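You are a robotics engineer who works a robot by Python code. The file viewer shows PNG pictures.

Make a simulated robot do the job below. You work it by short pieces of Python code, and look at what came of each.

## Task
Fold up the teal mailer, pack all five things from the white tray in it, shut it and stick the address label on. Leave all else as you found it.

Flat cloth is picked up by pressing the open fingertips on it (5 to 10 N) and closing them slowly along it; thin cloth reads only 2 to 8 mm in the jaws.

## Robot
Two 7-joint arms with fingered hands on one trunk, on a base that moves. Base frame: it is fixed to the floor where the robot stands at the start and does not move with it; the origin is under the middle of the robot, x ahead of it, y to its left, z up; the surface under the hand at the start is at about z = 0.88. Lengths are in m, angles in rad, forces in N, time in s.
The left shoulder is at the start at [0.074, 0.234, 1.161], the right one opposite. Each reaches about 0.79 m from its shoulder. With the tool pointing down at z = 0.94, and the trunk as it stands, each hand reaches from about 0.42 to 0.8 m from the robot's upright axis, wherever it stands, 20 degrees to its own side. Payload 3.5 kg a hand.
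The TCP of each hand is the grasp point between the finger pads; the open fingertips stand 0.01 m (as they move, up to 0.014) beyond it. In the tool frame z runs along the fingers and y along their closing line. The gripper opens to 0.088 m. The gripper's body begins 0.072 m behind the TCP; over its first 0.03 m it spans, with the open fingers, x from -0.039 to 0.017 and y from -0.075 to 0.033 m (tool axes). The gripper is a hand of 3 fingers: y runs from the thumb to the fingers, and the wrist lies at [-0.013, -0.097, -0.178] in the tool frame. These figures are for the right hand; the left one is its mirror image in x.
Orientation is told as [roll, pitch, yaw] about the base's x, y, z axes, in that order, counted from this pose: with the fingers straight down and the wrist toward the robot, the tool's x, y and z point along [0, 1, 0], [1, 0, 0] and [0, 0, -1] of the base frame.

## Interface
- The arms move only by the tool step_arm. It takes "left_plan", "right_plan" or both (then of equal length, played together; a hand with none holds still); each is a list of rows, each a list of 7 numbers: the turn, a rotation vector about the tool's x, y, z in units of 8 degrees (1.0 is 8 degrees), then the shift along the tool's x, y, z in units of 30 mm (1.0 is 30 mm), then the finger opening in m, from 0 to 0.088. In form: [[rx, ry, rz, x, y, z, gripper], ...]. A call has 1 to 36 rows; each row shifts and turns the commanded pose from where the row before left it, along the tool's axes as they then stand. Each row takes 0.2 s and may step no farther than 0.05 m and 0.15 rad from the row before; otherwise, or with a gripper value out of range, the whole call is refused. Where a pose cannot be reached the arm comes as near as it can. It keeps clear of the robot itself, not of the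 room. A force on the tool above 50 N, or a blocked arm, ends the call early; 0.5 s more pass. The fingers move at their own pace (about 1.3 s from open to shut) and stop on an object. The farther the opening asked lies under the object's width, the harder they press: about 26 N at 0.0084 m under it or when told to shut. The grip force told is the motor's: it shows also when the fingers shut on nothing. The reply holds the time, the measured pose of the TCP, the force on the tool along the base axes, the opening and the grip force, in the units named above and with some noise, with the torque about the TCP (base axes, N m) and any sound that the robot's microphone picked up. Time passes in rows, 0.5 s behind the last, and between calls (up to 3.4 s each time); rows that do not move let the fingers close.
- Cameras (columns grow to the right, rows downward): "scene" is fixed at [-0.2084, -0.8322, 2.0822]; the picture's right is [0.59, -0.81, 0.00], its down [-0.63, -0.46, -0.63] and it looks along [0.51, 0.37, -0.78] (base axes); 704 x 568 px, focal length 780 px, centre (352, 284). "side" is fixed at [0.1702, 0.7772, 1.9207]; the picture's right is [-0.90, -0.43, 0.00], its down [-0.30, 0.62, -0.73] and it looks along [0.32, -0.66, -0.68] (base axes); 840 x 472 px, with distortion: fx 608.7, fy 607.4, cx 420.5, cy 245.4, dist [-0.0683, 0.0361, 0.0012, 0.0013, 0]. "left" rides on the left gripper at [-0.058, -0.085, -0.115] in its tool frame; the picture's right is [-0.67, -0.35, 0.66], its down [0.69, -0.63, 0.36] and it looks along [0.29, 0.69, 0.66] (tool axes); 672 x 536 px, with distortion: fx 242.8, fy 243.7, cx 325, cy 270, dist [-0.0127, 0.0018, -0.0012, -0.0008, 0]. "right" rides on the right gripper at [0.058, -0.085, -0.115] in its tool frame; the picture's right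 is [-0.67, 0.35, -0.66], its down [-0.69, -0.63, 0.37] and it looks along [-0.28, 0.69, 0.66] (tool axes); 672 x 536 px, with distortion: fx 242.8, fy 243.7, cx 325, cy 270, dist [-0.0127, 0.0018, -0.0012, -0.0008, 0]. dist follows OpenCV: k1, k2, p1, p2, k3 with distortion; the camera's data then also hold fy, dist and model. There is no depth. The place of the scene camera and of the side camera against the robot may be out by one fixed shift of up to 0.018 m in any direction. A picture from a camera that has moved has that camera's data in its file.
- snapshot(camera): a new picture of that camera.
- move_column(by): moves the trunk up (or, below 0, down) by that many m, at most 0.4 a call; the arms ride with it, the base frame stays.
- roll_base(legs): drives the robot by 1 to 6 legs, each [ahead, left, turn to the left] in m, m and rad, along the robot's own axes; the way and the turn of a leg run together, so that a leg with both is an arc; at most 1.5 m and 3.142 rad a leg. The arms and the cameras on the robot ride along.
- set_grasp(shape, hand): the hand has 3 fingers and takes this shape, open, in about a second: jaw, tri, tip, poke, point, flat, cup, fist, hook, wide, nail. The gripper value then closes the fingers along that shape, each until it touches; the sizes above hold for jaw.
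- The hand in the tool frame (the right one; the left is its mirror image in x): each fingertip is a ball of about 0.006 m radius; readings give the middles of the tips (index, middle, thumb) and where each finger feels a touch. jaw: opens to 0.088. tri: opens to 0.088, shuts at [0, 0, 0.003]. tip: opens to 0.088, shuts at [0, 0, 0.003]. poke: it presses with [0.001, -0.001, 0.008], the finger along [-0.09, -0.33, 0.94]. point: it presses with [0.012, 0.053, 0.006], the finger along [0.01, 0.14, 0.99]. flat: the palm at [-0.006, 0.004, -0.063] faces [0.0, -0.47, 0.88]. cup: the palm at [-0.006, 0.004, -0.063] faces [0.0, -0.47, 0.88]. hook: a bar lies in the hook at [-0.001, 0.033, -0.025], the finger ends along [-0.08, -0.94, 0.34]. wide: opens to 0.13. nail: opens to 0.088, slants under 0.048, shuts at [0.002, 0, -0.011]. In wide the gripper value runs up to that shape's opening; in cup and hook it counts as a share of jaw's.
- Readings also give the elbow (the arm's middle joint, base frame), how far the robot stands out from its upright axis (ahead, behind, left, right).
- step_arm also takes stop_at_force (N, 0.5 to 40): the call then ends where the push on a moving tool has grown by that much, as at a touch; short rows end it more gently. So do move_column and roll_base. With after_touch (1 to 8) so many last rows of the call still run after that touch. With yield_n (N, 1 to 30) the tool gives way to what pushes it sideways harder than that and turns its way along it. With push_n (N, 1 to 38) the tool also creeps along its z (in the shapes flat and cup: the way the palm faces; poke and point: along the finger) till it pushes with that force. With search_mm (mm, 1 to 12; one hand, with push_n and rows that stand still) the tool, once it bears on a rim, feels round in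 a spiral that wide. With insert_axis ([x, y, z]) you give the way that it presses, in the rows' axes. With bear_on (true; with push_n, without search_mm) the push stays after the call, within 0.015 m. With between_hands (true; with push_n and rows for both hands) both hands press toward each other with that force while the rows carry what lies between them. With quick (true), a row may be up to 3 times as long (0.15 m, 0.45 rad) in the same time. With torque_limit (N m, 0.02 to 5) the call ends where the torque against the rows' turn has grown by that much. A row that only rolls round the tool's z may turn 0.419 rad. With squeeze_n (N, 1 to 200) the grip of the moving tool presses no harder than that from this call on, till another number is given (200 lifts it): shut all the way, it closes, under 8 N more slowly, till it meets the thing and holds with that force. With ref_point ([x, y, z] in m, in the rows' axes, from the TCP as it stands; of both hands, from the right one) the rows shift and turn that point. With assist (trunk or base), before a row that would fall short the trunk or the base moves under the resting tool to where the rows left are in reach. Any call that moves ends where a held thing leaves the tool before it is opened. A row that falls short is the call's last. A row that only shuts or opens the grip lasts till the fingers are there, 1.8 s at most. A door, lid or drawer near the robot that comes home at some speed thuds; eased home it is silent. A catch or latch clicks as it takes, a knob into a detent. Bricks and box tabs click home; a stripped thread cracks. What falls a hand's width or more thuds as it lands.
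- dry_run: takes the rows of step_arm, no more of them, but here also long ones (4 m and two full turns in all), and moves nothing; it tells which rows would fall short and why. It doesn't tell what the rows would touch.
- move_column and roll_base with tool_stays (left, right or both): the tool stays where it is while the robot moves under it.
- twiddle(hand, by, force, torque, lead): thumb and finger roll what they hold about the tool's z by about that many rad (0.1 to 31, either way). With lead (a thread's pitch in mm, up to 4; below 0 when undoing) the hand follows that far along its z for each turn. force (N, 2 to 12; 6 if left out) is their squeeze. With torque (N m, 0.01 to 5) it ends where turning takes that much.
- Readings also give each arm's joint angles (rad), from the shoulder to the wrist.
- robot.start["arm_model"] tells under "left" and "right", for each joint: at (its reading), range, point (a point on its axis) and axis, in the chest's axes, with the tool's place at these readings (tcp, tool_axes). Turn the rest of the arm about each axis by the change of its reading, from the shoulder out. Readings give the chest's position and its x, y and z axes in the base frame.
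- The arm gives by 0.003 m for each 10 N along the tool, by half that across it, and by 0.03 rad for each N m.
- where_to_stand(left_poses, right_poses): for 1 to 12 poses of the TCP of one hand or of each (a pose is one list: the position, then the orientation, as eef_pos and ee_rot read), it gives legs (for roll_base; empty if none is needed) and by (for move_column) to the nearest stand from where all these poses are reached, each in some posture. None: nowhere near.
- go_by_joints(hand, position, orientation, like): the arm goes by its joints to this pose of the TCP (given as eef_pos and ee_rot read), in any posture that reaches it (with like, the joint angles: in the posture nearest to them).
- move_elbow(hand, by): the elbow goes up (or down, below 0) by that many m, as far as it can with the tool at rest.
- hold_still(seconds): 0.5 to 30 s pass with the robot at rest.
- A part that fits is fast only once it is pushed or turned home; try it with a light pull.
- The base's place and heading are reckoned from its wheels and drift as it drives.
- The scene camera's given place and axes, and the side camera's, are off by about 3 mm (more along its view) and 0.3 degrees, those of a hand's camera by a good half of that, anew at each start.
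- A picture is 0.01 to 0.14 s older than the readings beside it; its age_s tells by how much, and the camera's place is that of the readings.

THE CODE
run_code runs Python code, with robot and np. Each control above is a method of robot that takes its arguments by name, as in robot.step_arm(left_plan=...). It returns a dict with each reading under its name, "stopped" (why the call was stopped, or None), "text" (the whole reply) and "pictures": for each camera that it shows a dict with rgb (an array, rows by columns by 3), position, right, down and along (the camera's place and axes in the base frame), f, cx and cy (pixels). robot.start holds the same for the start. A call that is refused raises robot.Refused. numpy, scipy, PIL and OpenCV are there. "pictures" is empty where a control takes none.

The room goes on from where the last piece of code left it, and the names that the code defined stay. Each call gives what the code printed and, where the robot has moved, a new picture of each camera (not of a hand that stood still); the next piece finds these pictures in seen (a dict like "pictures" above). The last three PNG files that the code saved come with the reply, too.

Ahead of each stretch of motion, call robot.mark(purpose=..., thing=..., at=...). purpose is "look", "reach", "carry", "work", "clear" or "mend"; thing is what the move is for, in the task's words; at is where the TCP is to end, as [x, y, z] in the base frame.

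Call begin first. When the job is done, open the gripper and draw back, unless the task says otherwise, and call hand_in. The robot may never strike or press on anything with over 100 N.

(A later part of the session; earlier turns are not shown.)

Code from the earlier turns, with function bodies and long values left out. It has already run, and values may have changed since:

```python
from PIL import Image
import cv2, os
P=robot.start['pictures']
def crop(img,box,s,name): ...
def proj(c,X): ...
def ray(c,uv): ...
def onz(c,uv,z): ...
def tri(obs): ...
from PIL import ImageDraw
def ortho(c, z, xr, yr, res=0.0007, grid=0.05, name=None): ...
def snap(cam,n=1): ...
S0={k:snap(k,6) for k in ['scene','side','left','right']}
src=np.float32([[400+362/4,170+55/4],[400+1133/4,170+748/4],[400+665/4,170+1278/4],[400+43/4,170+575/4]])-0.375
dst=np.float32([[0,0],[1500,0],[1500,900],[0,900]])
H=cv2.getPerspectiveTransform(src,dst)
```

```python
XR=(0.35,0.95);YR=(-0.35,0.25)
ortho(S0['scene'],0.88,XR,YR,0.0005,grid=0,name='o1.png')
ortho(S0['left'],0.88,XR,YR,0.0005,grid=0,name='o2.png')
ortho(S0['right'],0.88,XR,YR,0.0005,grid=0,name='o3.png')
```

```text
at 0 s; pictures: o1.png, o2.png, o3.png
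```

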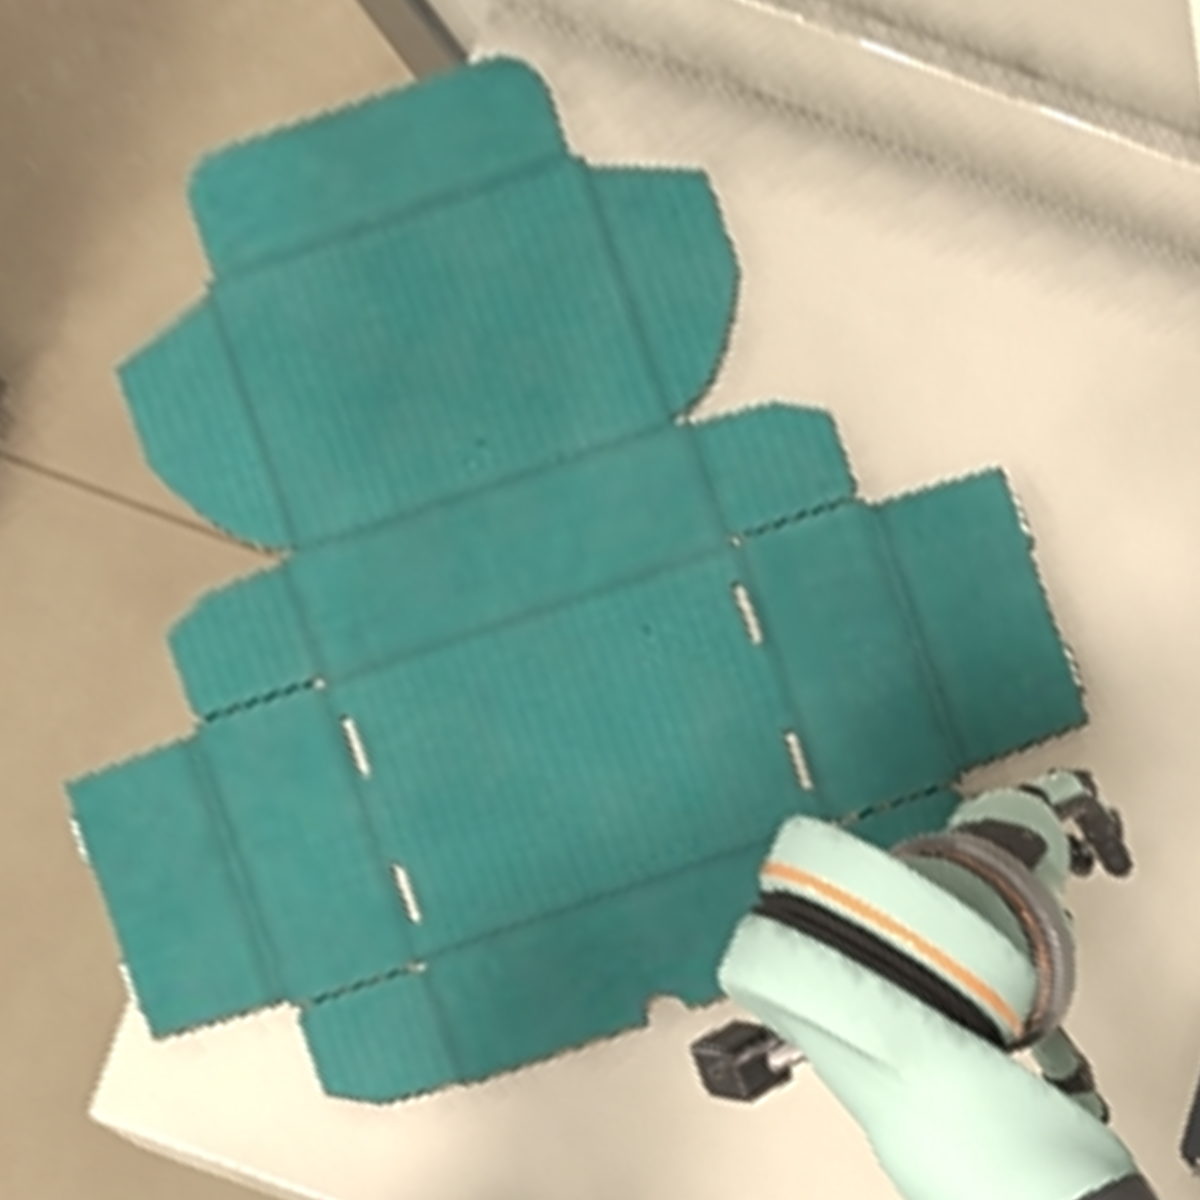

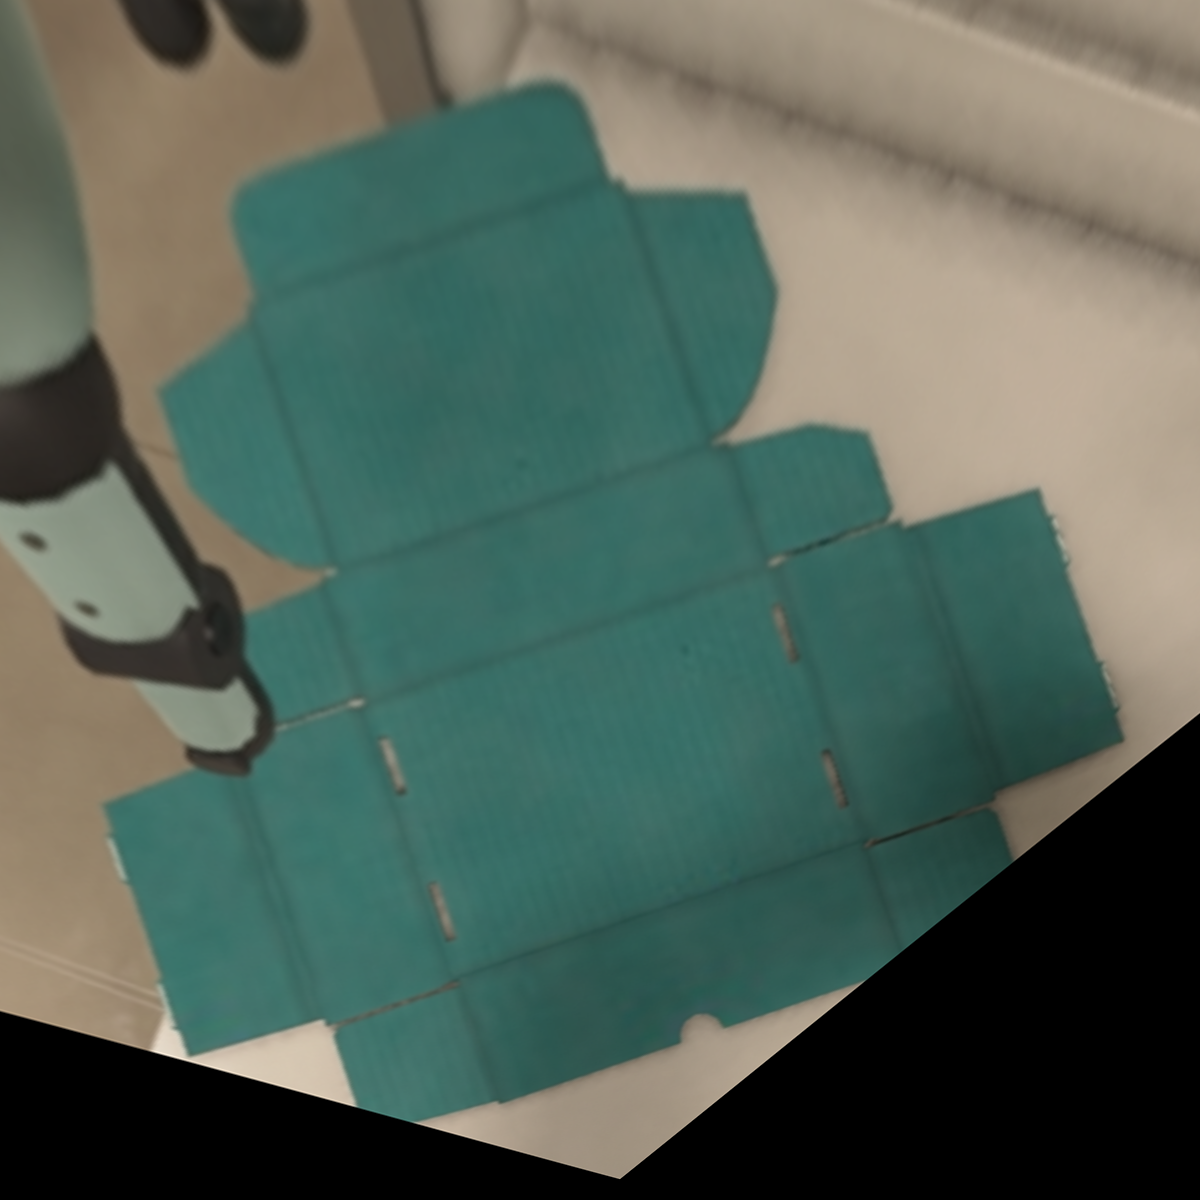

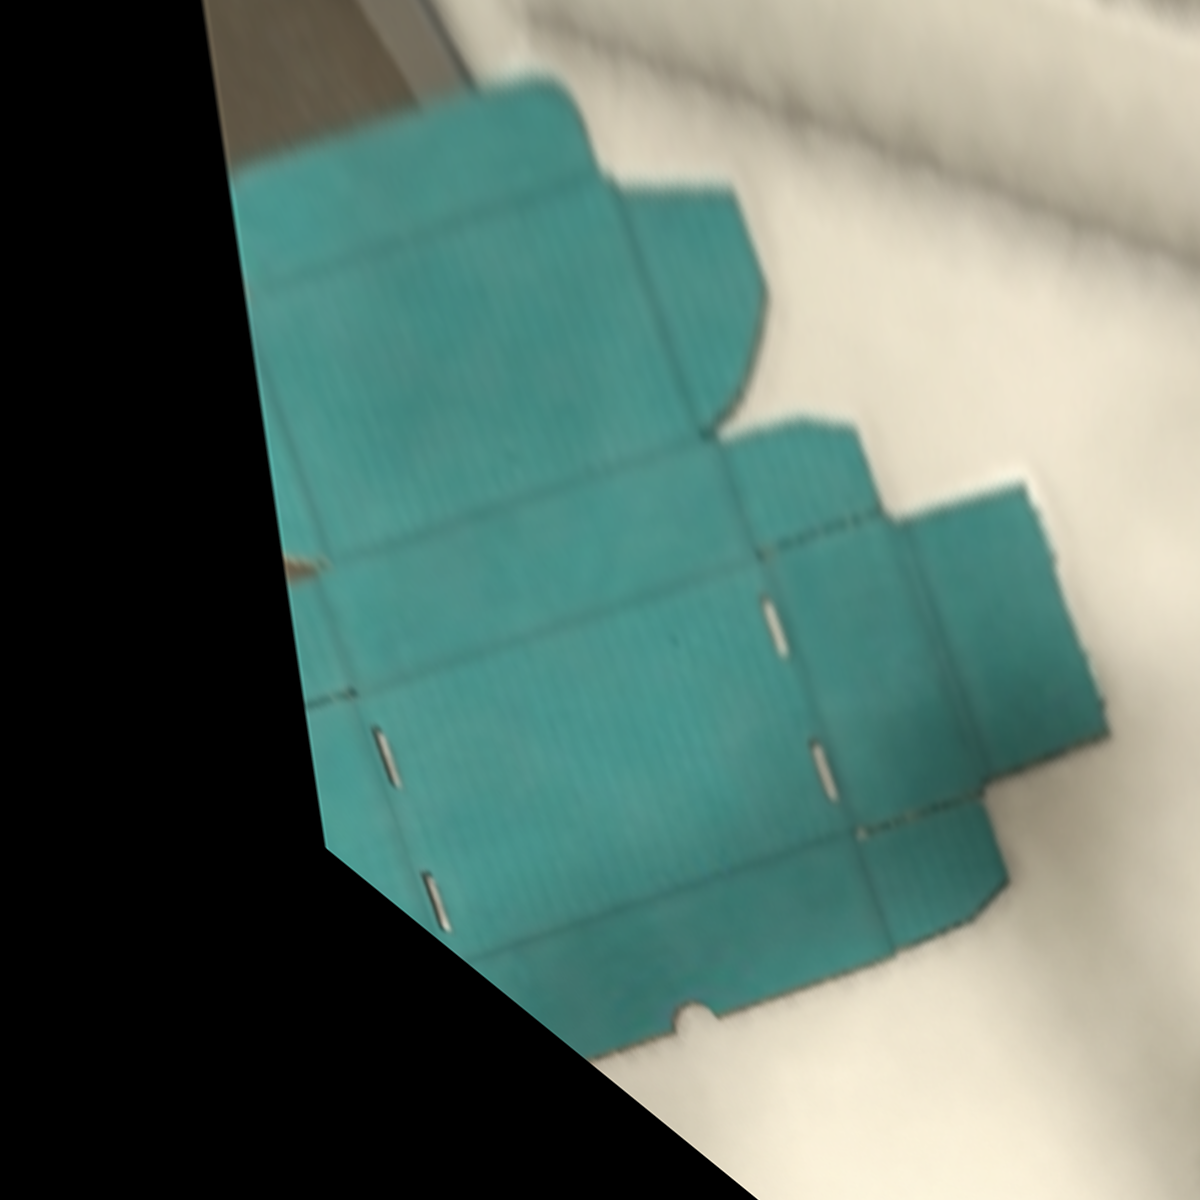

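```python
ortho(S0['side'],0.88,XR,YR,0.0005,grid=0,name='o4.png')
crop(S0['right']['rgb'],(0,0,300,230),4.5,'c1.png')
```

```text
at 0 s; pictures: o4.png, c1.png
```

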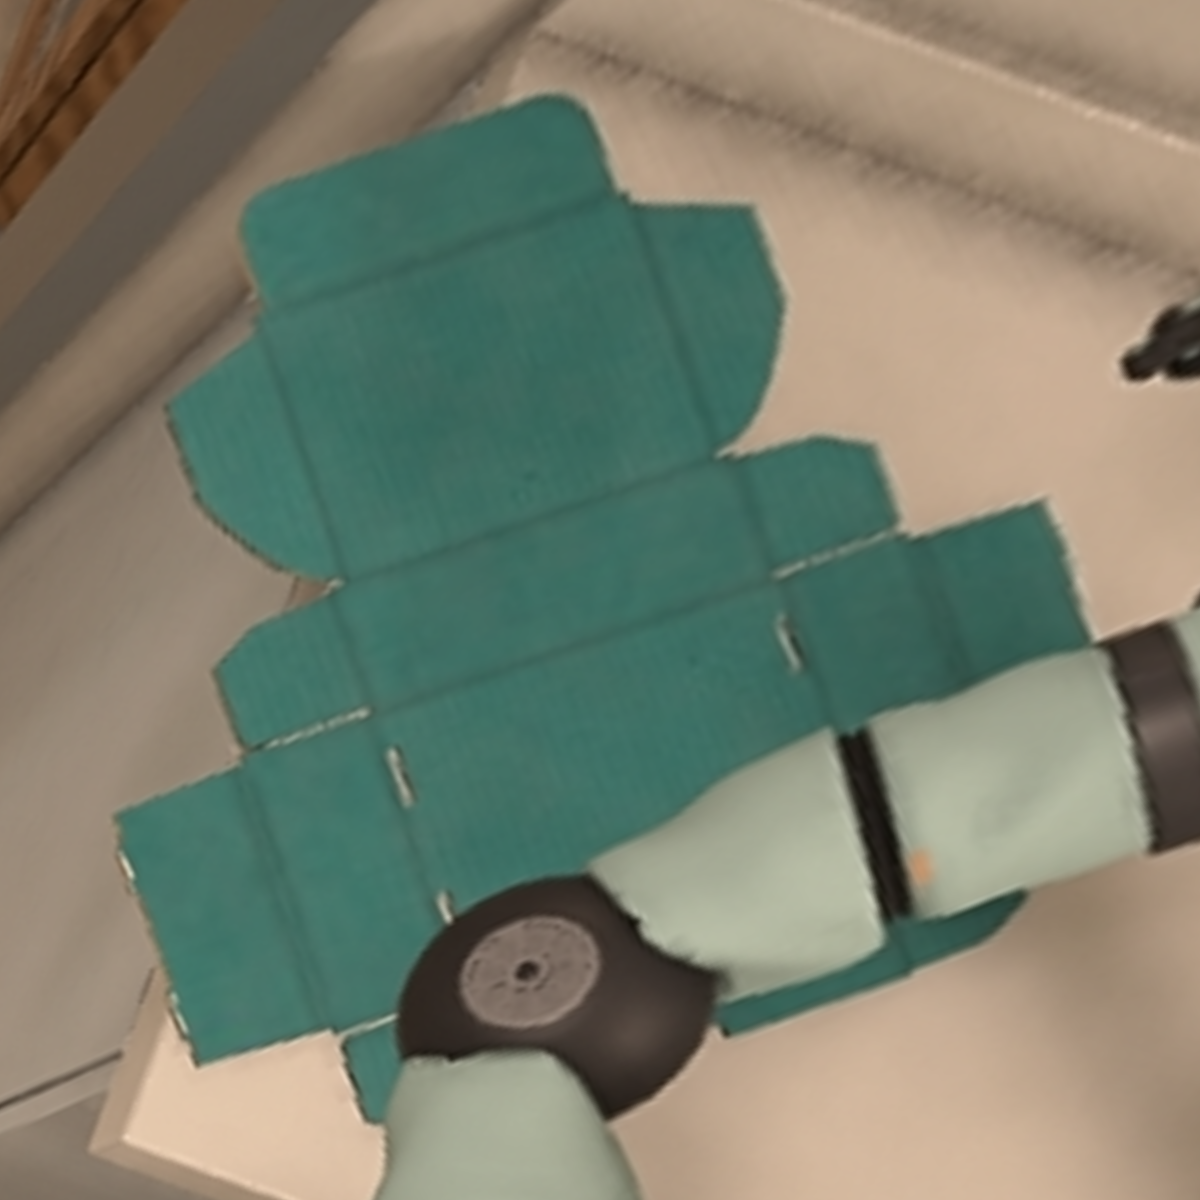

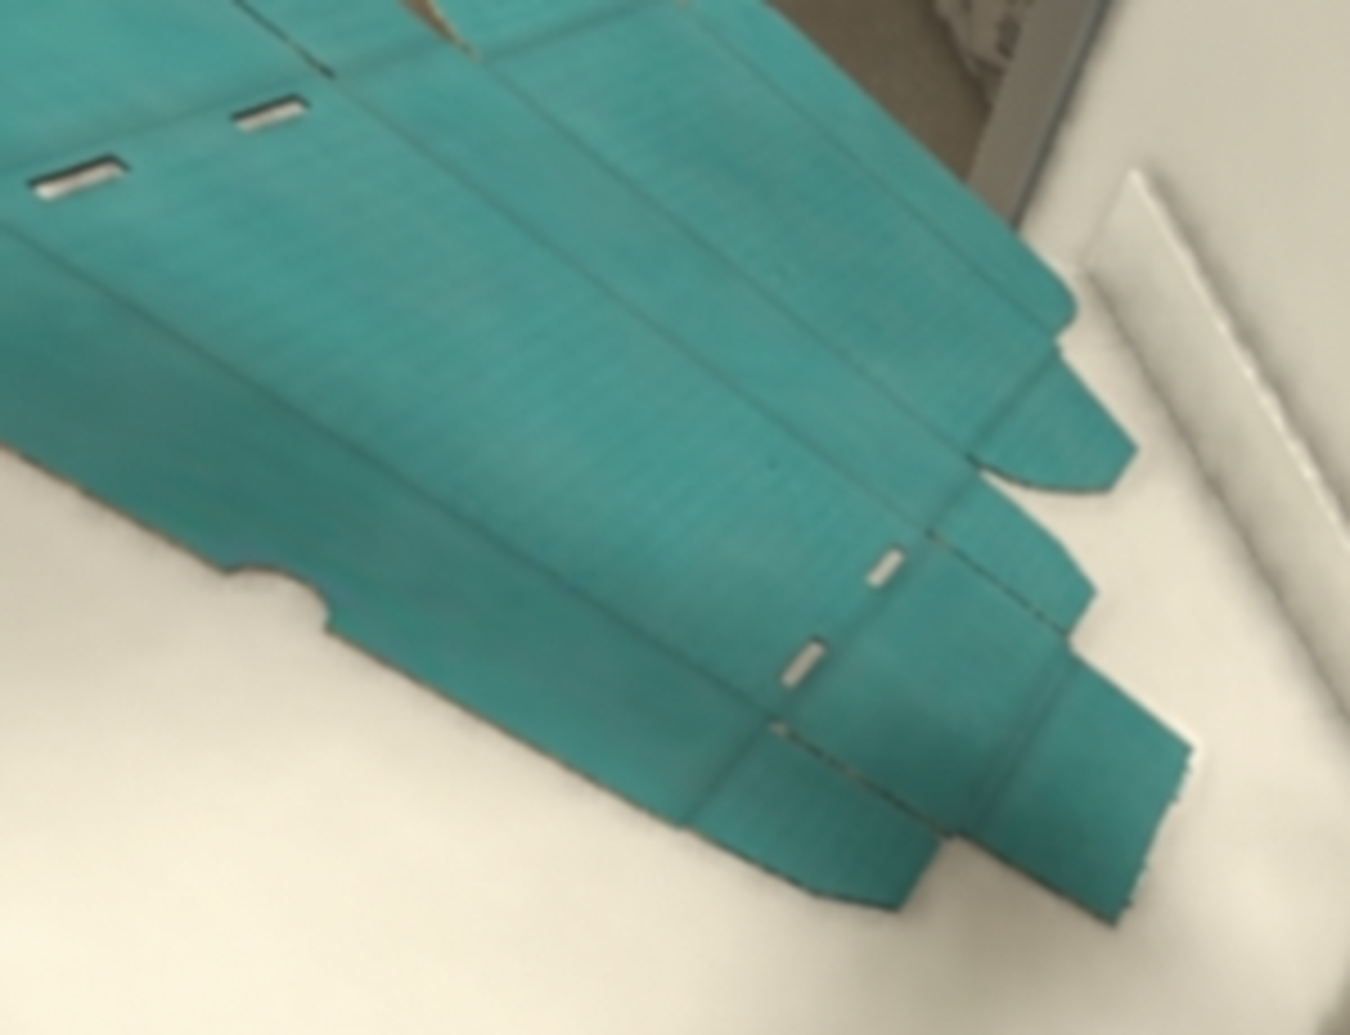

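```python
from scipy.spatial.transform import Rotation as Rot
R0=np.array([[0,1,0],[1,0,0],[0,0,-1]],float).T
def Rof(e): return Rot.from_euler('xyz',e).as_matrix()@R0
def eul(R): return Rot.from_matrix(R@R0.T).as_euler('xyz')
def tips(r,h): return np.array(r[h+'_eef_pos'])+np.array(r[h+'_fingertips'])@Rof(r[h+'_ee_rot']).T
def cropm(c,box,s,pts=(),lines=(),tick=10):
    im=Image.fromarray(c['rgb']).crop(box); im=im.resize((int(im.width*s),int(im.height*s)),Image.BICUBIC); d=ImageDraw.Draw(im)
    f=lambda X:(proj(c,X)-np.array(box[:2])+0.5)*s
    for X in pts:
        u,v=f(X); d.ellipse([u-2,v-2,u+2,v+2],fill=(255,0,0))
    for L in lines:
        L=np.array(L); Q=np.concatenate([np.linspace(L[i],L[i+1],8) for i in range(len(L)-1)])
        d.line([tuple(q) for q in f(Q)],fill=(255,255,0))
    if tick:
        for u in range(-(-box[0]//tick)*tick,box[2],tick):
            x=(u-box[0]+.5)*s; d.line([x,0,x,5],fill=(255,0,0)); d.text((x-8,6),str(u),fill=(255,0,0))
        for v in range(-(-box[1]//tick)*tick,box[3],tick):
            y=(v-box[1]+.5)*s; d.line([0,y,5,y],fill=(255,0,0)); d.text((7,y-5),str(v),fill=(255,0,0))
    return im
def hcat(ims,name):
    W=sum(i.width for i in ims);Hh=max(i.height for i in ims); o=Image.new('RGB',(W,Hh)); x=0
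    for i in ims: o.paste(i,(x,0)); x+=i.width
    o.save(name)
st=robot.start
T=np.vstack([tips(st,'left'),tips(st,'right')]);print(T)
hcat([cropm(S0['scene'],(190,60,270,145),9,T),cropm(S0['scene'],(295,280,375,365),9,T)],'c1.png')
hcat([cropm(S0['side'],(380,160,460,230),9,T),cropm(S0['side'],(555,110,635,180),9,T)],'c2.png')
hcat([cropm(S0['left'],(260,220,410,430),4.5,T,tick=20),cropm(S0['right'],(230,220,380,430),4.5,T,tick=20)],'c3.png')
for k in S0: print(k,proj(S0[k],T).round(1).tolist())
```

```text
[[ 0.60210537 -0.02254749  1.1760892 ]
 [ 0.60289097 -0.00814452  1.17501801]
 [ 0.50260032 -0.017549    1.1770994 ]
 [ 0.36719553 -0.41219342  1.12441631]
 [ 0.36739365 -0.42619066  1.12347392]
 [ 0.2678975  -0.4173961   1.12549931]]
scene [[255.3, 109.9], [249.6, 107.2], [216.0, 137.8], [352.4, 312.6], [359.9, 317.3], [315.1, 357.9]]
side [[397.9, 204.4], [394.1, 209.0], [444.1, 220.1], [567.4, 153.0], [568.9, 150.2], [611.0, 162.5]]
left [[320.2, 263.3], [308.7, 275.9], [380.3, 394.3], [58767.5, -16347.9], [60940.1, -18010.5], [44655.9, -4833.7]]
right [[162.4, -243.7], [147.7, -264.3], [6.9, -416.2], [332.8, 264.6], [343.8, 277.1], [275.4, 394.7]]
at 0 s; pictures: c1.png, c2.png, c3.png
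```

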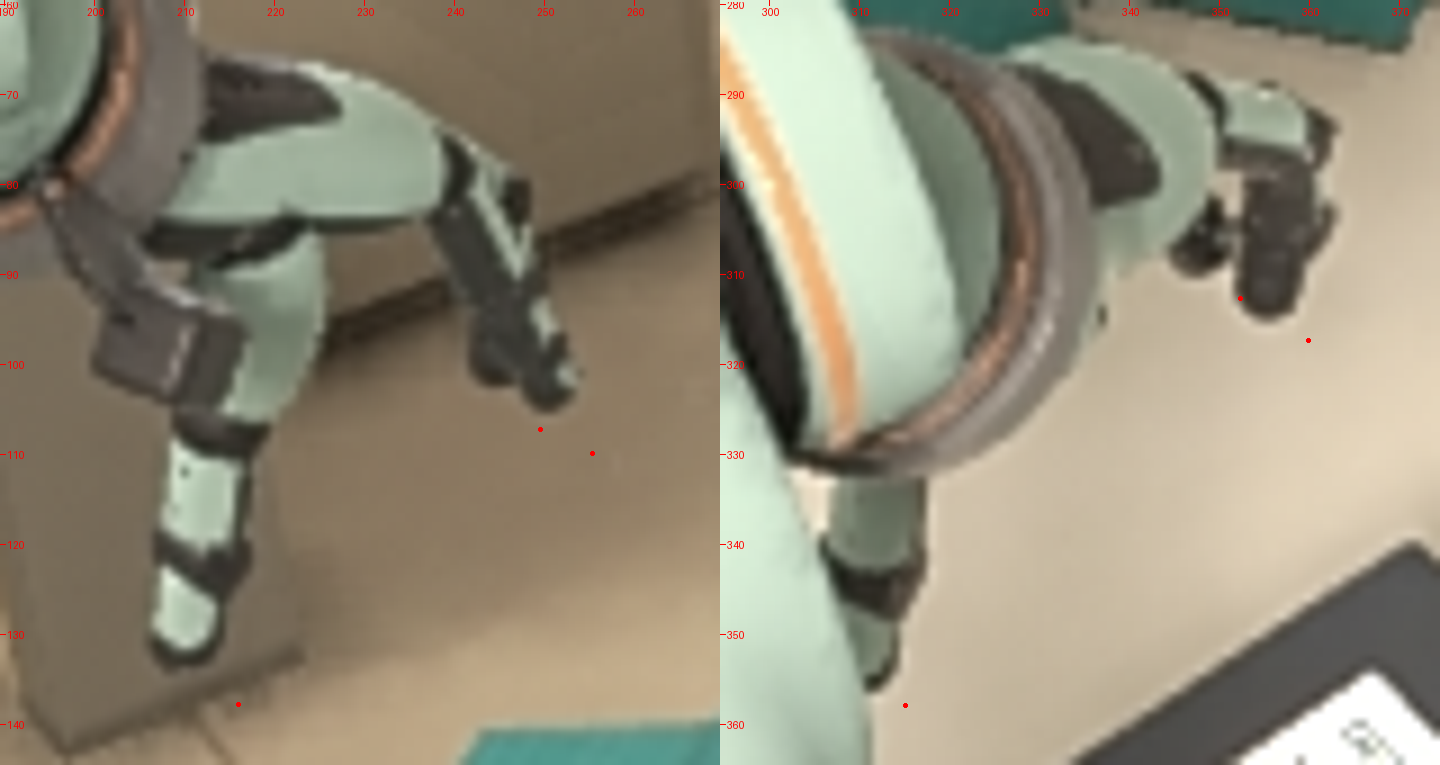

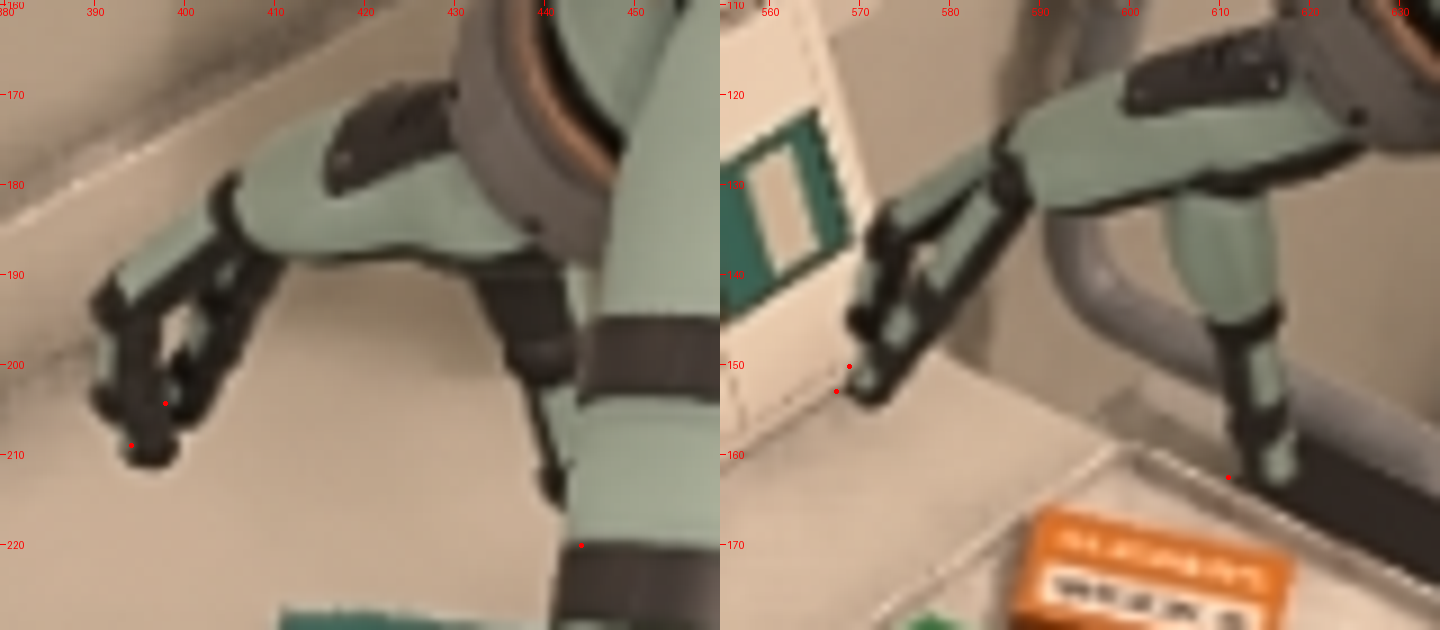

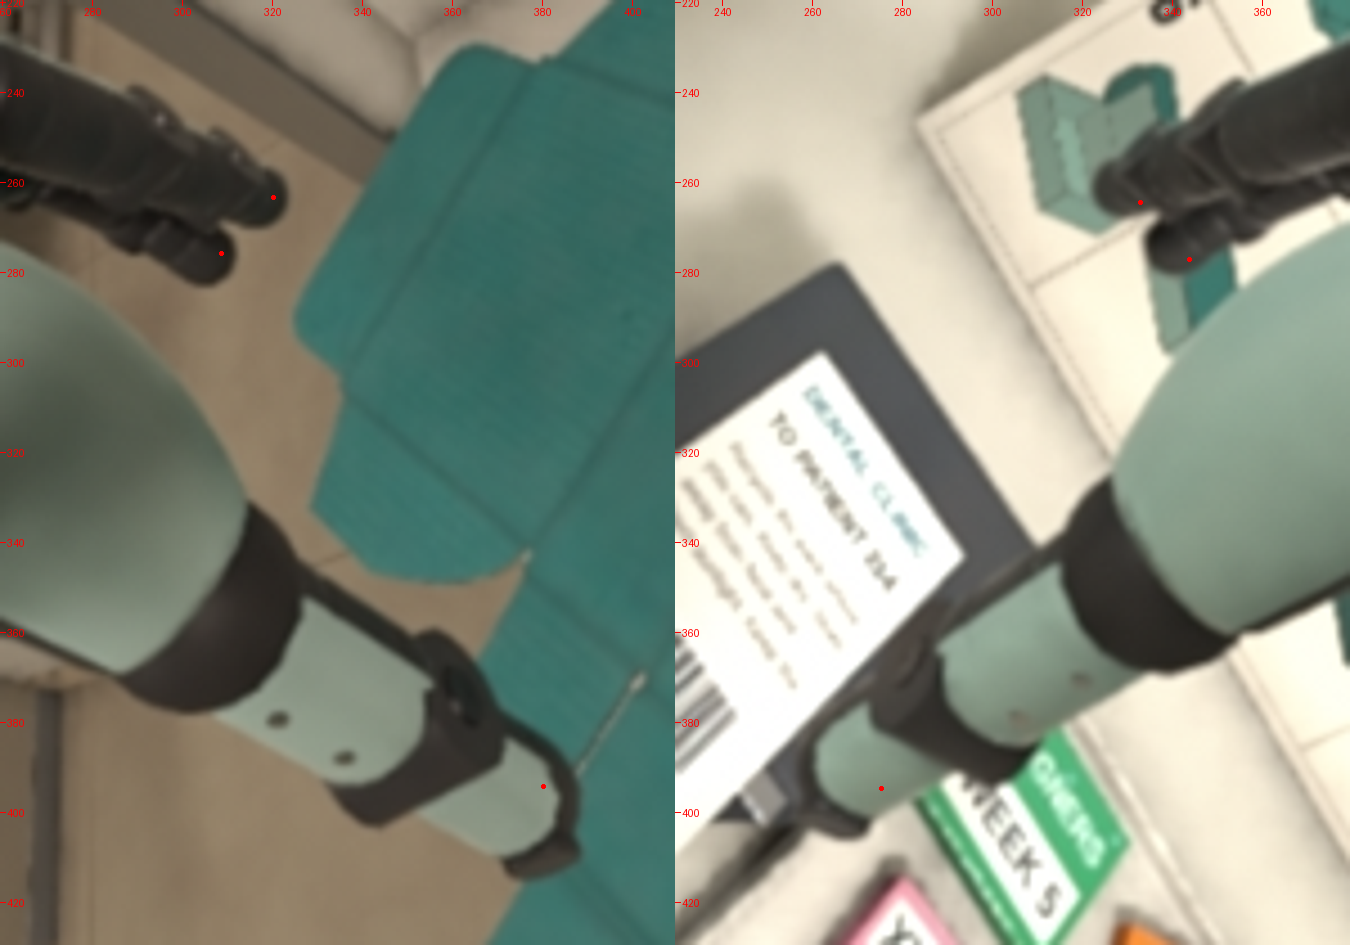

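```python
from scipy.optimize import least_squares
def o2uv(c,p): return proj(c,np.array([0.95-p[1]*0.0005,0.25-p[0]*0.0005,0.88]))
OB={'sBL':dict(scene=(356,746),left=(393,766),right=(386,758),side=(401,776)),
'sFL':dict(scene=(406,893),left=(442,912),right=(437,902)),
'sBR':dict(scene=(748,614),left=(785,633),right=(775,627),side=(790,643)),
'sFR':dict(scene=(799,760),left=(835,779),right=(824,770)),
'spot':dict(scene=(647,630),left=(685,650),right=(674,640),side=(693,661)),
'spot2':dict(scene=(481,442),left=(521,464),side=(531,476)),
'RIB':dict(scene=(1002,467),left=(1038,489),right=(1025,483),side=(1046,499)),
'RIF':dict(scene=(1087,720),left=(1124,740),right=(1111,736)),
'LIB':dict(scene=(66,784),left=(104,804),side=(115,817)),
'LIF':dict(scene=(155,1039),left=(188,1056),side=(197,1066)),
'lidR':dict(scene=(706,172),left=(746,192),right=(733,186),side=(752,206)),
'lidL':dict(scene=(118,372),left=(157,390),side=(166,407)),
'nL':dict(scene=(646,1025),left=(680,1043),right=(674,1034)),
'nR':dict(left=(724,1028),right=(720,1018),side=(725,1036),scene=(690,1008)),
'eBR':dict(scene=(829,412),left=(867,433),right=(855,427),side=(874,444))}
obs={n:{k:o2uv(S0[k],p) for k,p in d.items()} for n,d in OB.items()}
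# label corners, card corners
f1=lambda u,v:(160+u/3.5-.5,140+v/3.5-.5); f2=lambda u,v:(430+u/5-.5,40+v/5-.5)
obs['cardTL']=dict(scene=(400+362/4-.5,170+55/4-.5),right=f1(919,68),side=f2(76,306))
obs['cardTR']=dict(scene=(400+1133/4-.5,170+748/4-.5),side=f2(591,51))
obs['cardBL']=dict(scene=(400+43/4-.5,170+575/4-.5),right=f1(432,373))
known={'scene':[(0,(250.2,101.7)),(1,(244.5,99.2)),(2,(210.3,129.7)),(3,(347.5,306.8)),(4,(355,311.6)),(5,(310.5,352.5))],
'side':[(0,(399.8,204.3)),(1,(396.2,208.8)),(3,(571,152.2)),(5,(615,161.3))],
'left':[(0,(317.5,263.5)),(1,(305.5,276.3))],'right':[(3,(329,261.5)),(4,(340,274.3))]}
cams=['scene','side','left','right']
def adj(c,p):
    c=dict(c); M=np.array([c['right'],c['down'],c['along']],float).T
    U,_,Vt=np.linalg.svd(M); M=U@Vt
    c['position']=np.array(c['position'])+M@p[:3]
    M=M@Rot.from_rotvec(p[3:6]).as_matrix(); c['right'],c['down'],c['along']=M.T; return c
names=list(obs)
X0=np.array([tri([(S0[k],uv) for k,uv in obs[n].items()])[0] for n in names])
def res(v):
    cp={k:adj(S0[k],v[6*i:6*i+6]) for i,k in enumerate(cams)}; X=v[24:].reshape(-1,3); r=[]
    for n,x in zip(names,X):
        for k,uv in obs[n].items(): r+=list((proj(cp[k],x)-uv)/0.6)
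    for k,l in known.items():
        for i,uv in l: r+=list((proj(cp[k],T[i])-uv)/(0.9 if k in('scene','side') else 2.0))
    for i,k in enumerate(cams):
        r+=list(v[6*i:6*i+3]/(0.012 if i<2 else 0.002))+list(v[6*i+3:6*i+6]/(0.005 if i<2 else 0.004))
    return np.array(r)
sol=least_squares(res,np.r_[np.zeros(24),X0.ravel()],x_scale=0.001)
CAL={k:sol.x[6*i:6*i+6] for i,k in enumerate(cams)}
np.set_printoptions(precision=4,suppress=True,linewidth=160)
for k in cams: print(k,CAL[k],adj(S0[k],CAL[k])['position']-S0[k]['position'])
print(np.sqrt(np.mean(sol.fun**2)))
PX=dict(zip(names,sol.x[24:].reshape(-1,3)))
for n in names: print(n,PX[n])
```

```text
scene [ 0.0069  0.0071  0.015  -0.0024 -0.0002  0.0003] [ 0.0072 -0.0033 -0.0161]
side [-0.0034  0.      0.0147  0.0011 -0.0012  0.0016] [ 0.0077 -0.0082 -0.0101]
left [ 0.0023 -0.0001  0.0032 -0.0001 -0.0004 -0.002 ] [ 0.0015 -0.0007 -0.0036]
right [ 0.0022  0.0018 -0.0018 -0.0015  0.0007 -0.0008] [-0.0016 -0.0022  0.002 ]
0.39612763029415266
sBL [0.5667 0.0504 0.8843]
sFL [0.4953 0.0258 0.8838]
sBR [ 0.6323 -0.142   0.8838]
sFR [ 0.5606 -0.1667  0.8843]
spot [ 0.6235 -0.0931  0.8853]
spot2 [ 0.7142 -0.0127  0.8859]
RIB [ 0.7033 -0.2665  0.8845]
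RIF [ 0.5799 -0.3087  0.8837]
LIB [0.5475 0.1916 0.8844]
LIF [0.4241 0.1507 0.8829]
lidR [ 0.8476 -0.1225  0.8854]
lidL [0.7499 0.166  0.8844]
nL [ 0.4308 -0.0908  0.8828]
nR [ 0.4386 -0.1129  0.882 ]
eBR [ 0.7303 -0.1822  0.8848]
cardTL [ 0.7032 -0.4615  1.1474]
cardTR [ 0.5591 -0.8537  1.1474]
cardBL [ 0.5668 -0.4094  0.8871]
at 0 s; pictures: none, as the robot has not moved
```

```python
def cal(c,k): return adj(c,CAL[k])
C0={k:cal(S0[k],k) for k in S0}
cen=np.mean([PX[n] for n in ['sBL','sFL','sBR','sFR']],0)
bv=(PX['sBL']+PX['sFL']-PX['sBR']-PX['sFR'])+ (PX['LIB']+PX['LIF']-PX['RIB']-PX['RIF']); yaw=np.arctan2(-bv[0],bv[1])
print(cen,np.degrees(yaw))
BOX=dict(c=np.array([cen[0],cen[1],0.884]),yaw=yaw)
def Rz(t): return Rot.from_euler('z',t).as_matrix()
def B(a,b,h=0,box=None):
    box=box or BOX; return box['c']+Rz(box['yaw'])@np.array([a,b,h],float)
def toB(X,box=None):
    box=box or BOX; return (np.asarray(X)-box['c'])@Rz(box['yaw'])
def orthoB(c,h,ar,br,res=0.0005,grid=0.02,name=None,box=None):
    box=box or BOX
    xs=np.arange(ar[1],ar[0],-res); ys=np.arange(br[1],br[0],-res)
    Y,X=np.meshgrid(ys,xs)
    W=np.stack([X,Y,np.full_like(X,h)],-1)@Rz(box['yaw']).T+box['c']
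    uv=proj(c,W).astype(np.float32)
    im=Image.fromarray(cv2.remap(c['rgb'],uv[...,0],uv[...,1],cv2.INTER_CUBIC)); d=ImageDraw.Draw(im)
    if grid:
        for x in np.arange(np.ceil(ar[0]/grid)*grid,ar[1],grid):
            r=(ar[1]-x)/res
            for y in np.arange(np.ceil(br[0]/grid)*grid,br[1],grid):
                cc=(br[1]-y)/res; d.line([cc-2,r,cc+2,r],fill=(255,0,0)); d.line([cc,r-2,cc,r+2],fill=(255,0,0))
            d.text((2,r-5),f'{x*1000:.0f}',fill=(255,0,0))
        for y in np.arange(np.ceil(br[0]/grid)*grid,br[1],grid):
            d.text(((br[1]-y)/res-8,2),f'{y*1000:.0f}',fill=(255,0,0))
    if name: im.save(name)
    return im
orthoB(C0['left'],0,(-0.2,0.4),(-0.3,0.3),name='o1.png')
orthoB(C0['scene'],0,(-0.2,0.4),(-0.3,0.3),name='o2.png')
ortho(C0['side'],0.881,(0.0,1.0),(-0.85,0.4),0.001,name='o3.png')
```

```text
[ 0.5637 -0.0581  0.8841] 18.76955470452011
at 0 s; pictures: o1.png, o2.png, o3.png
```

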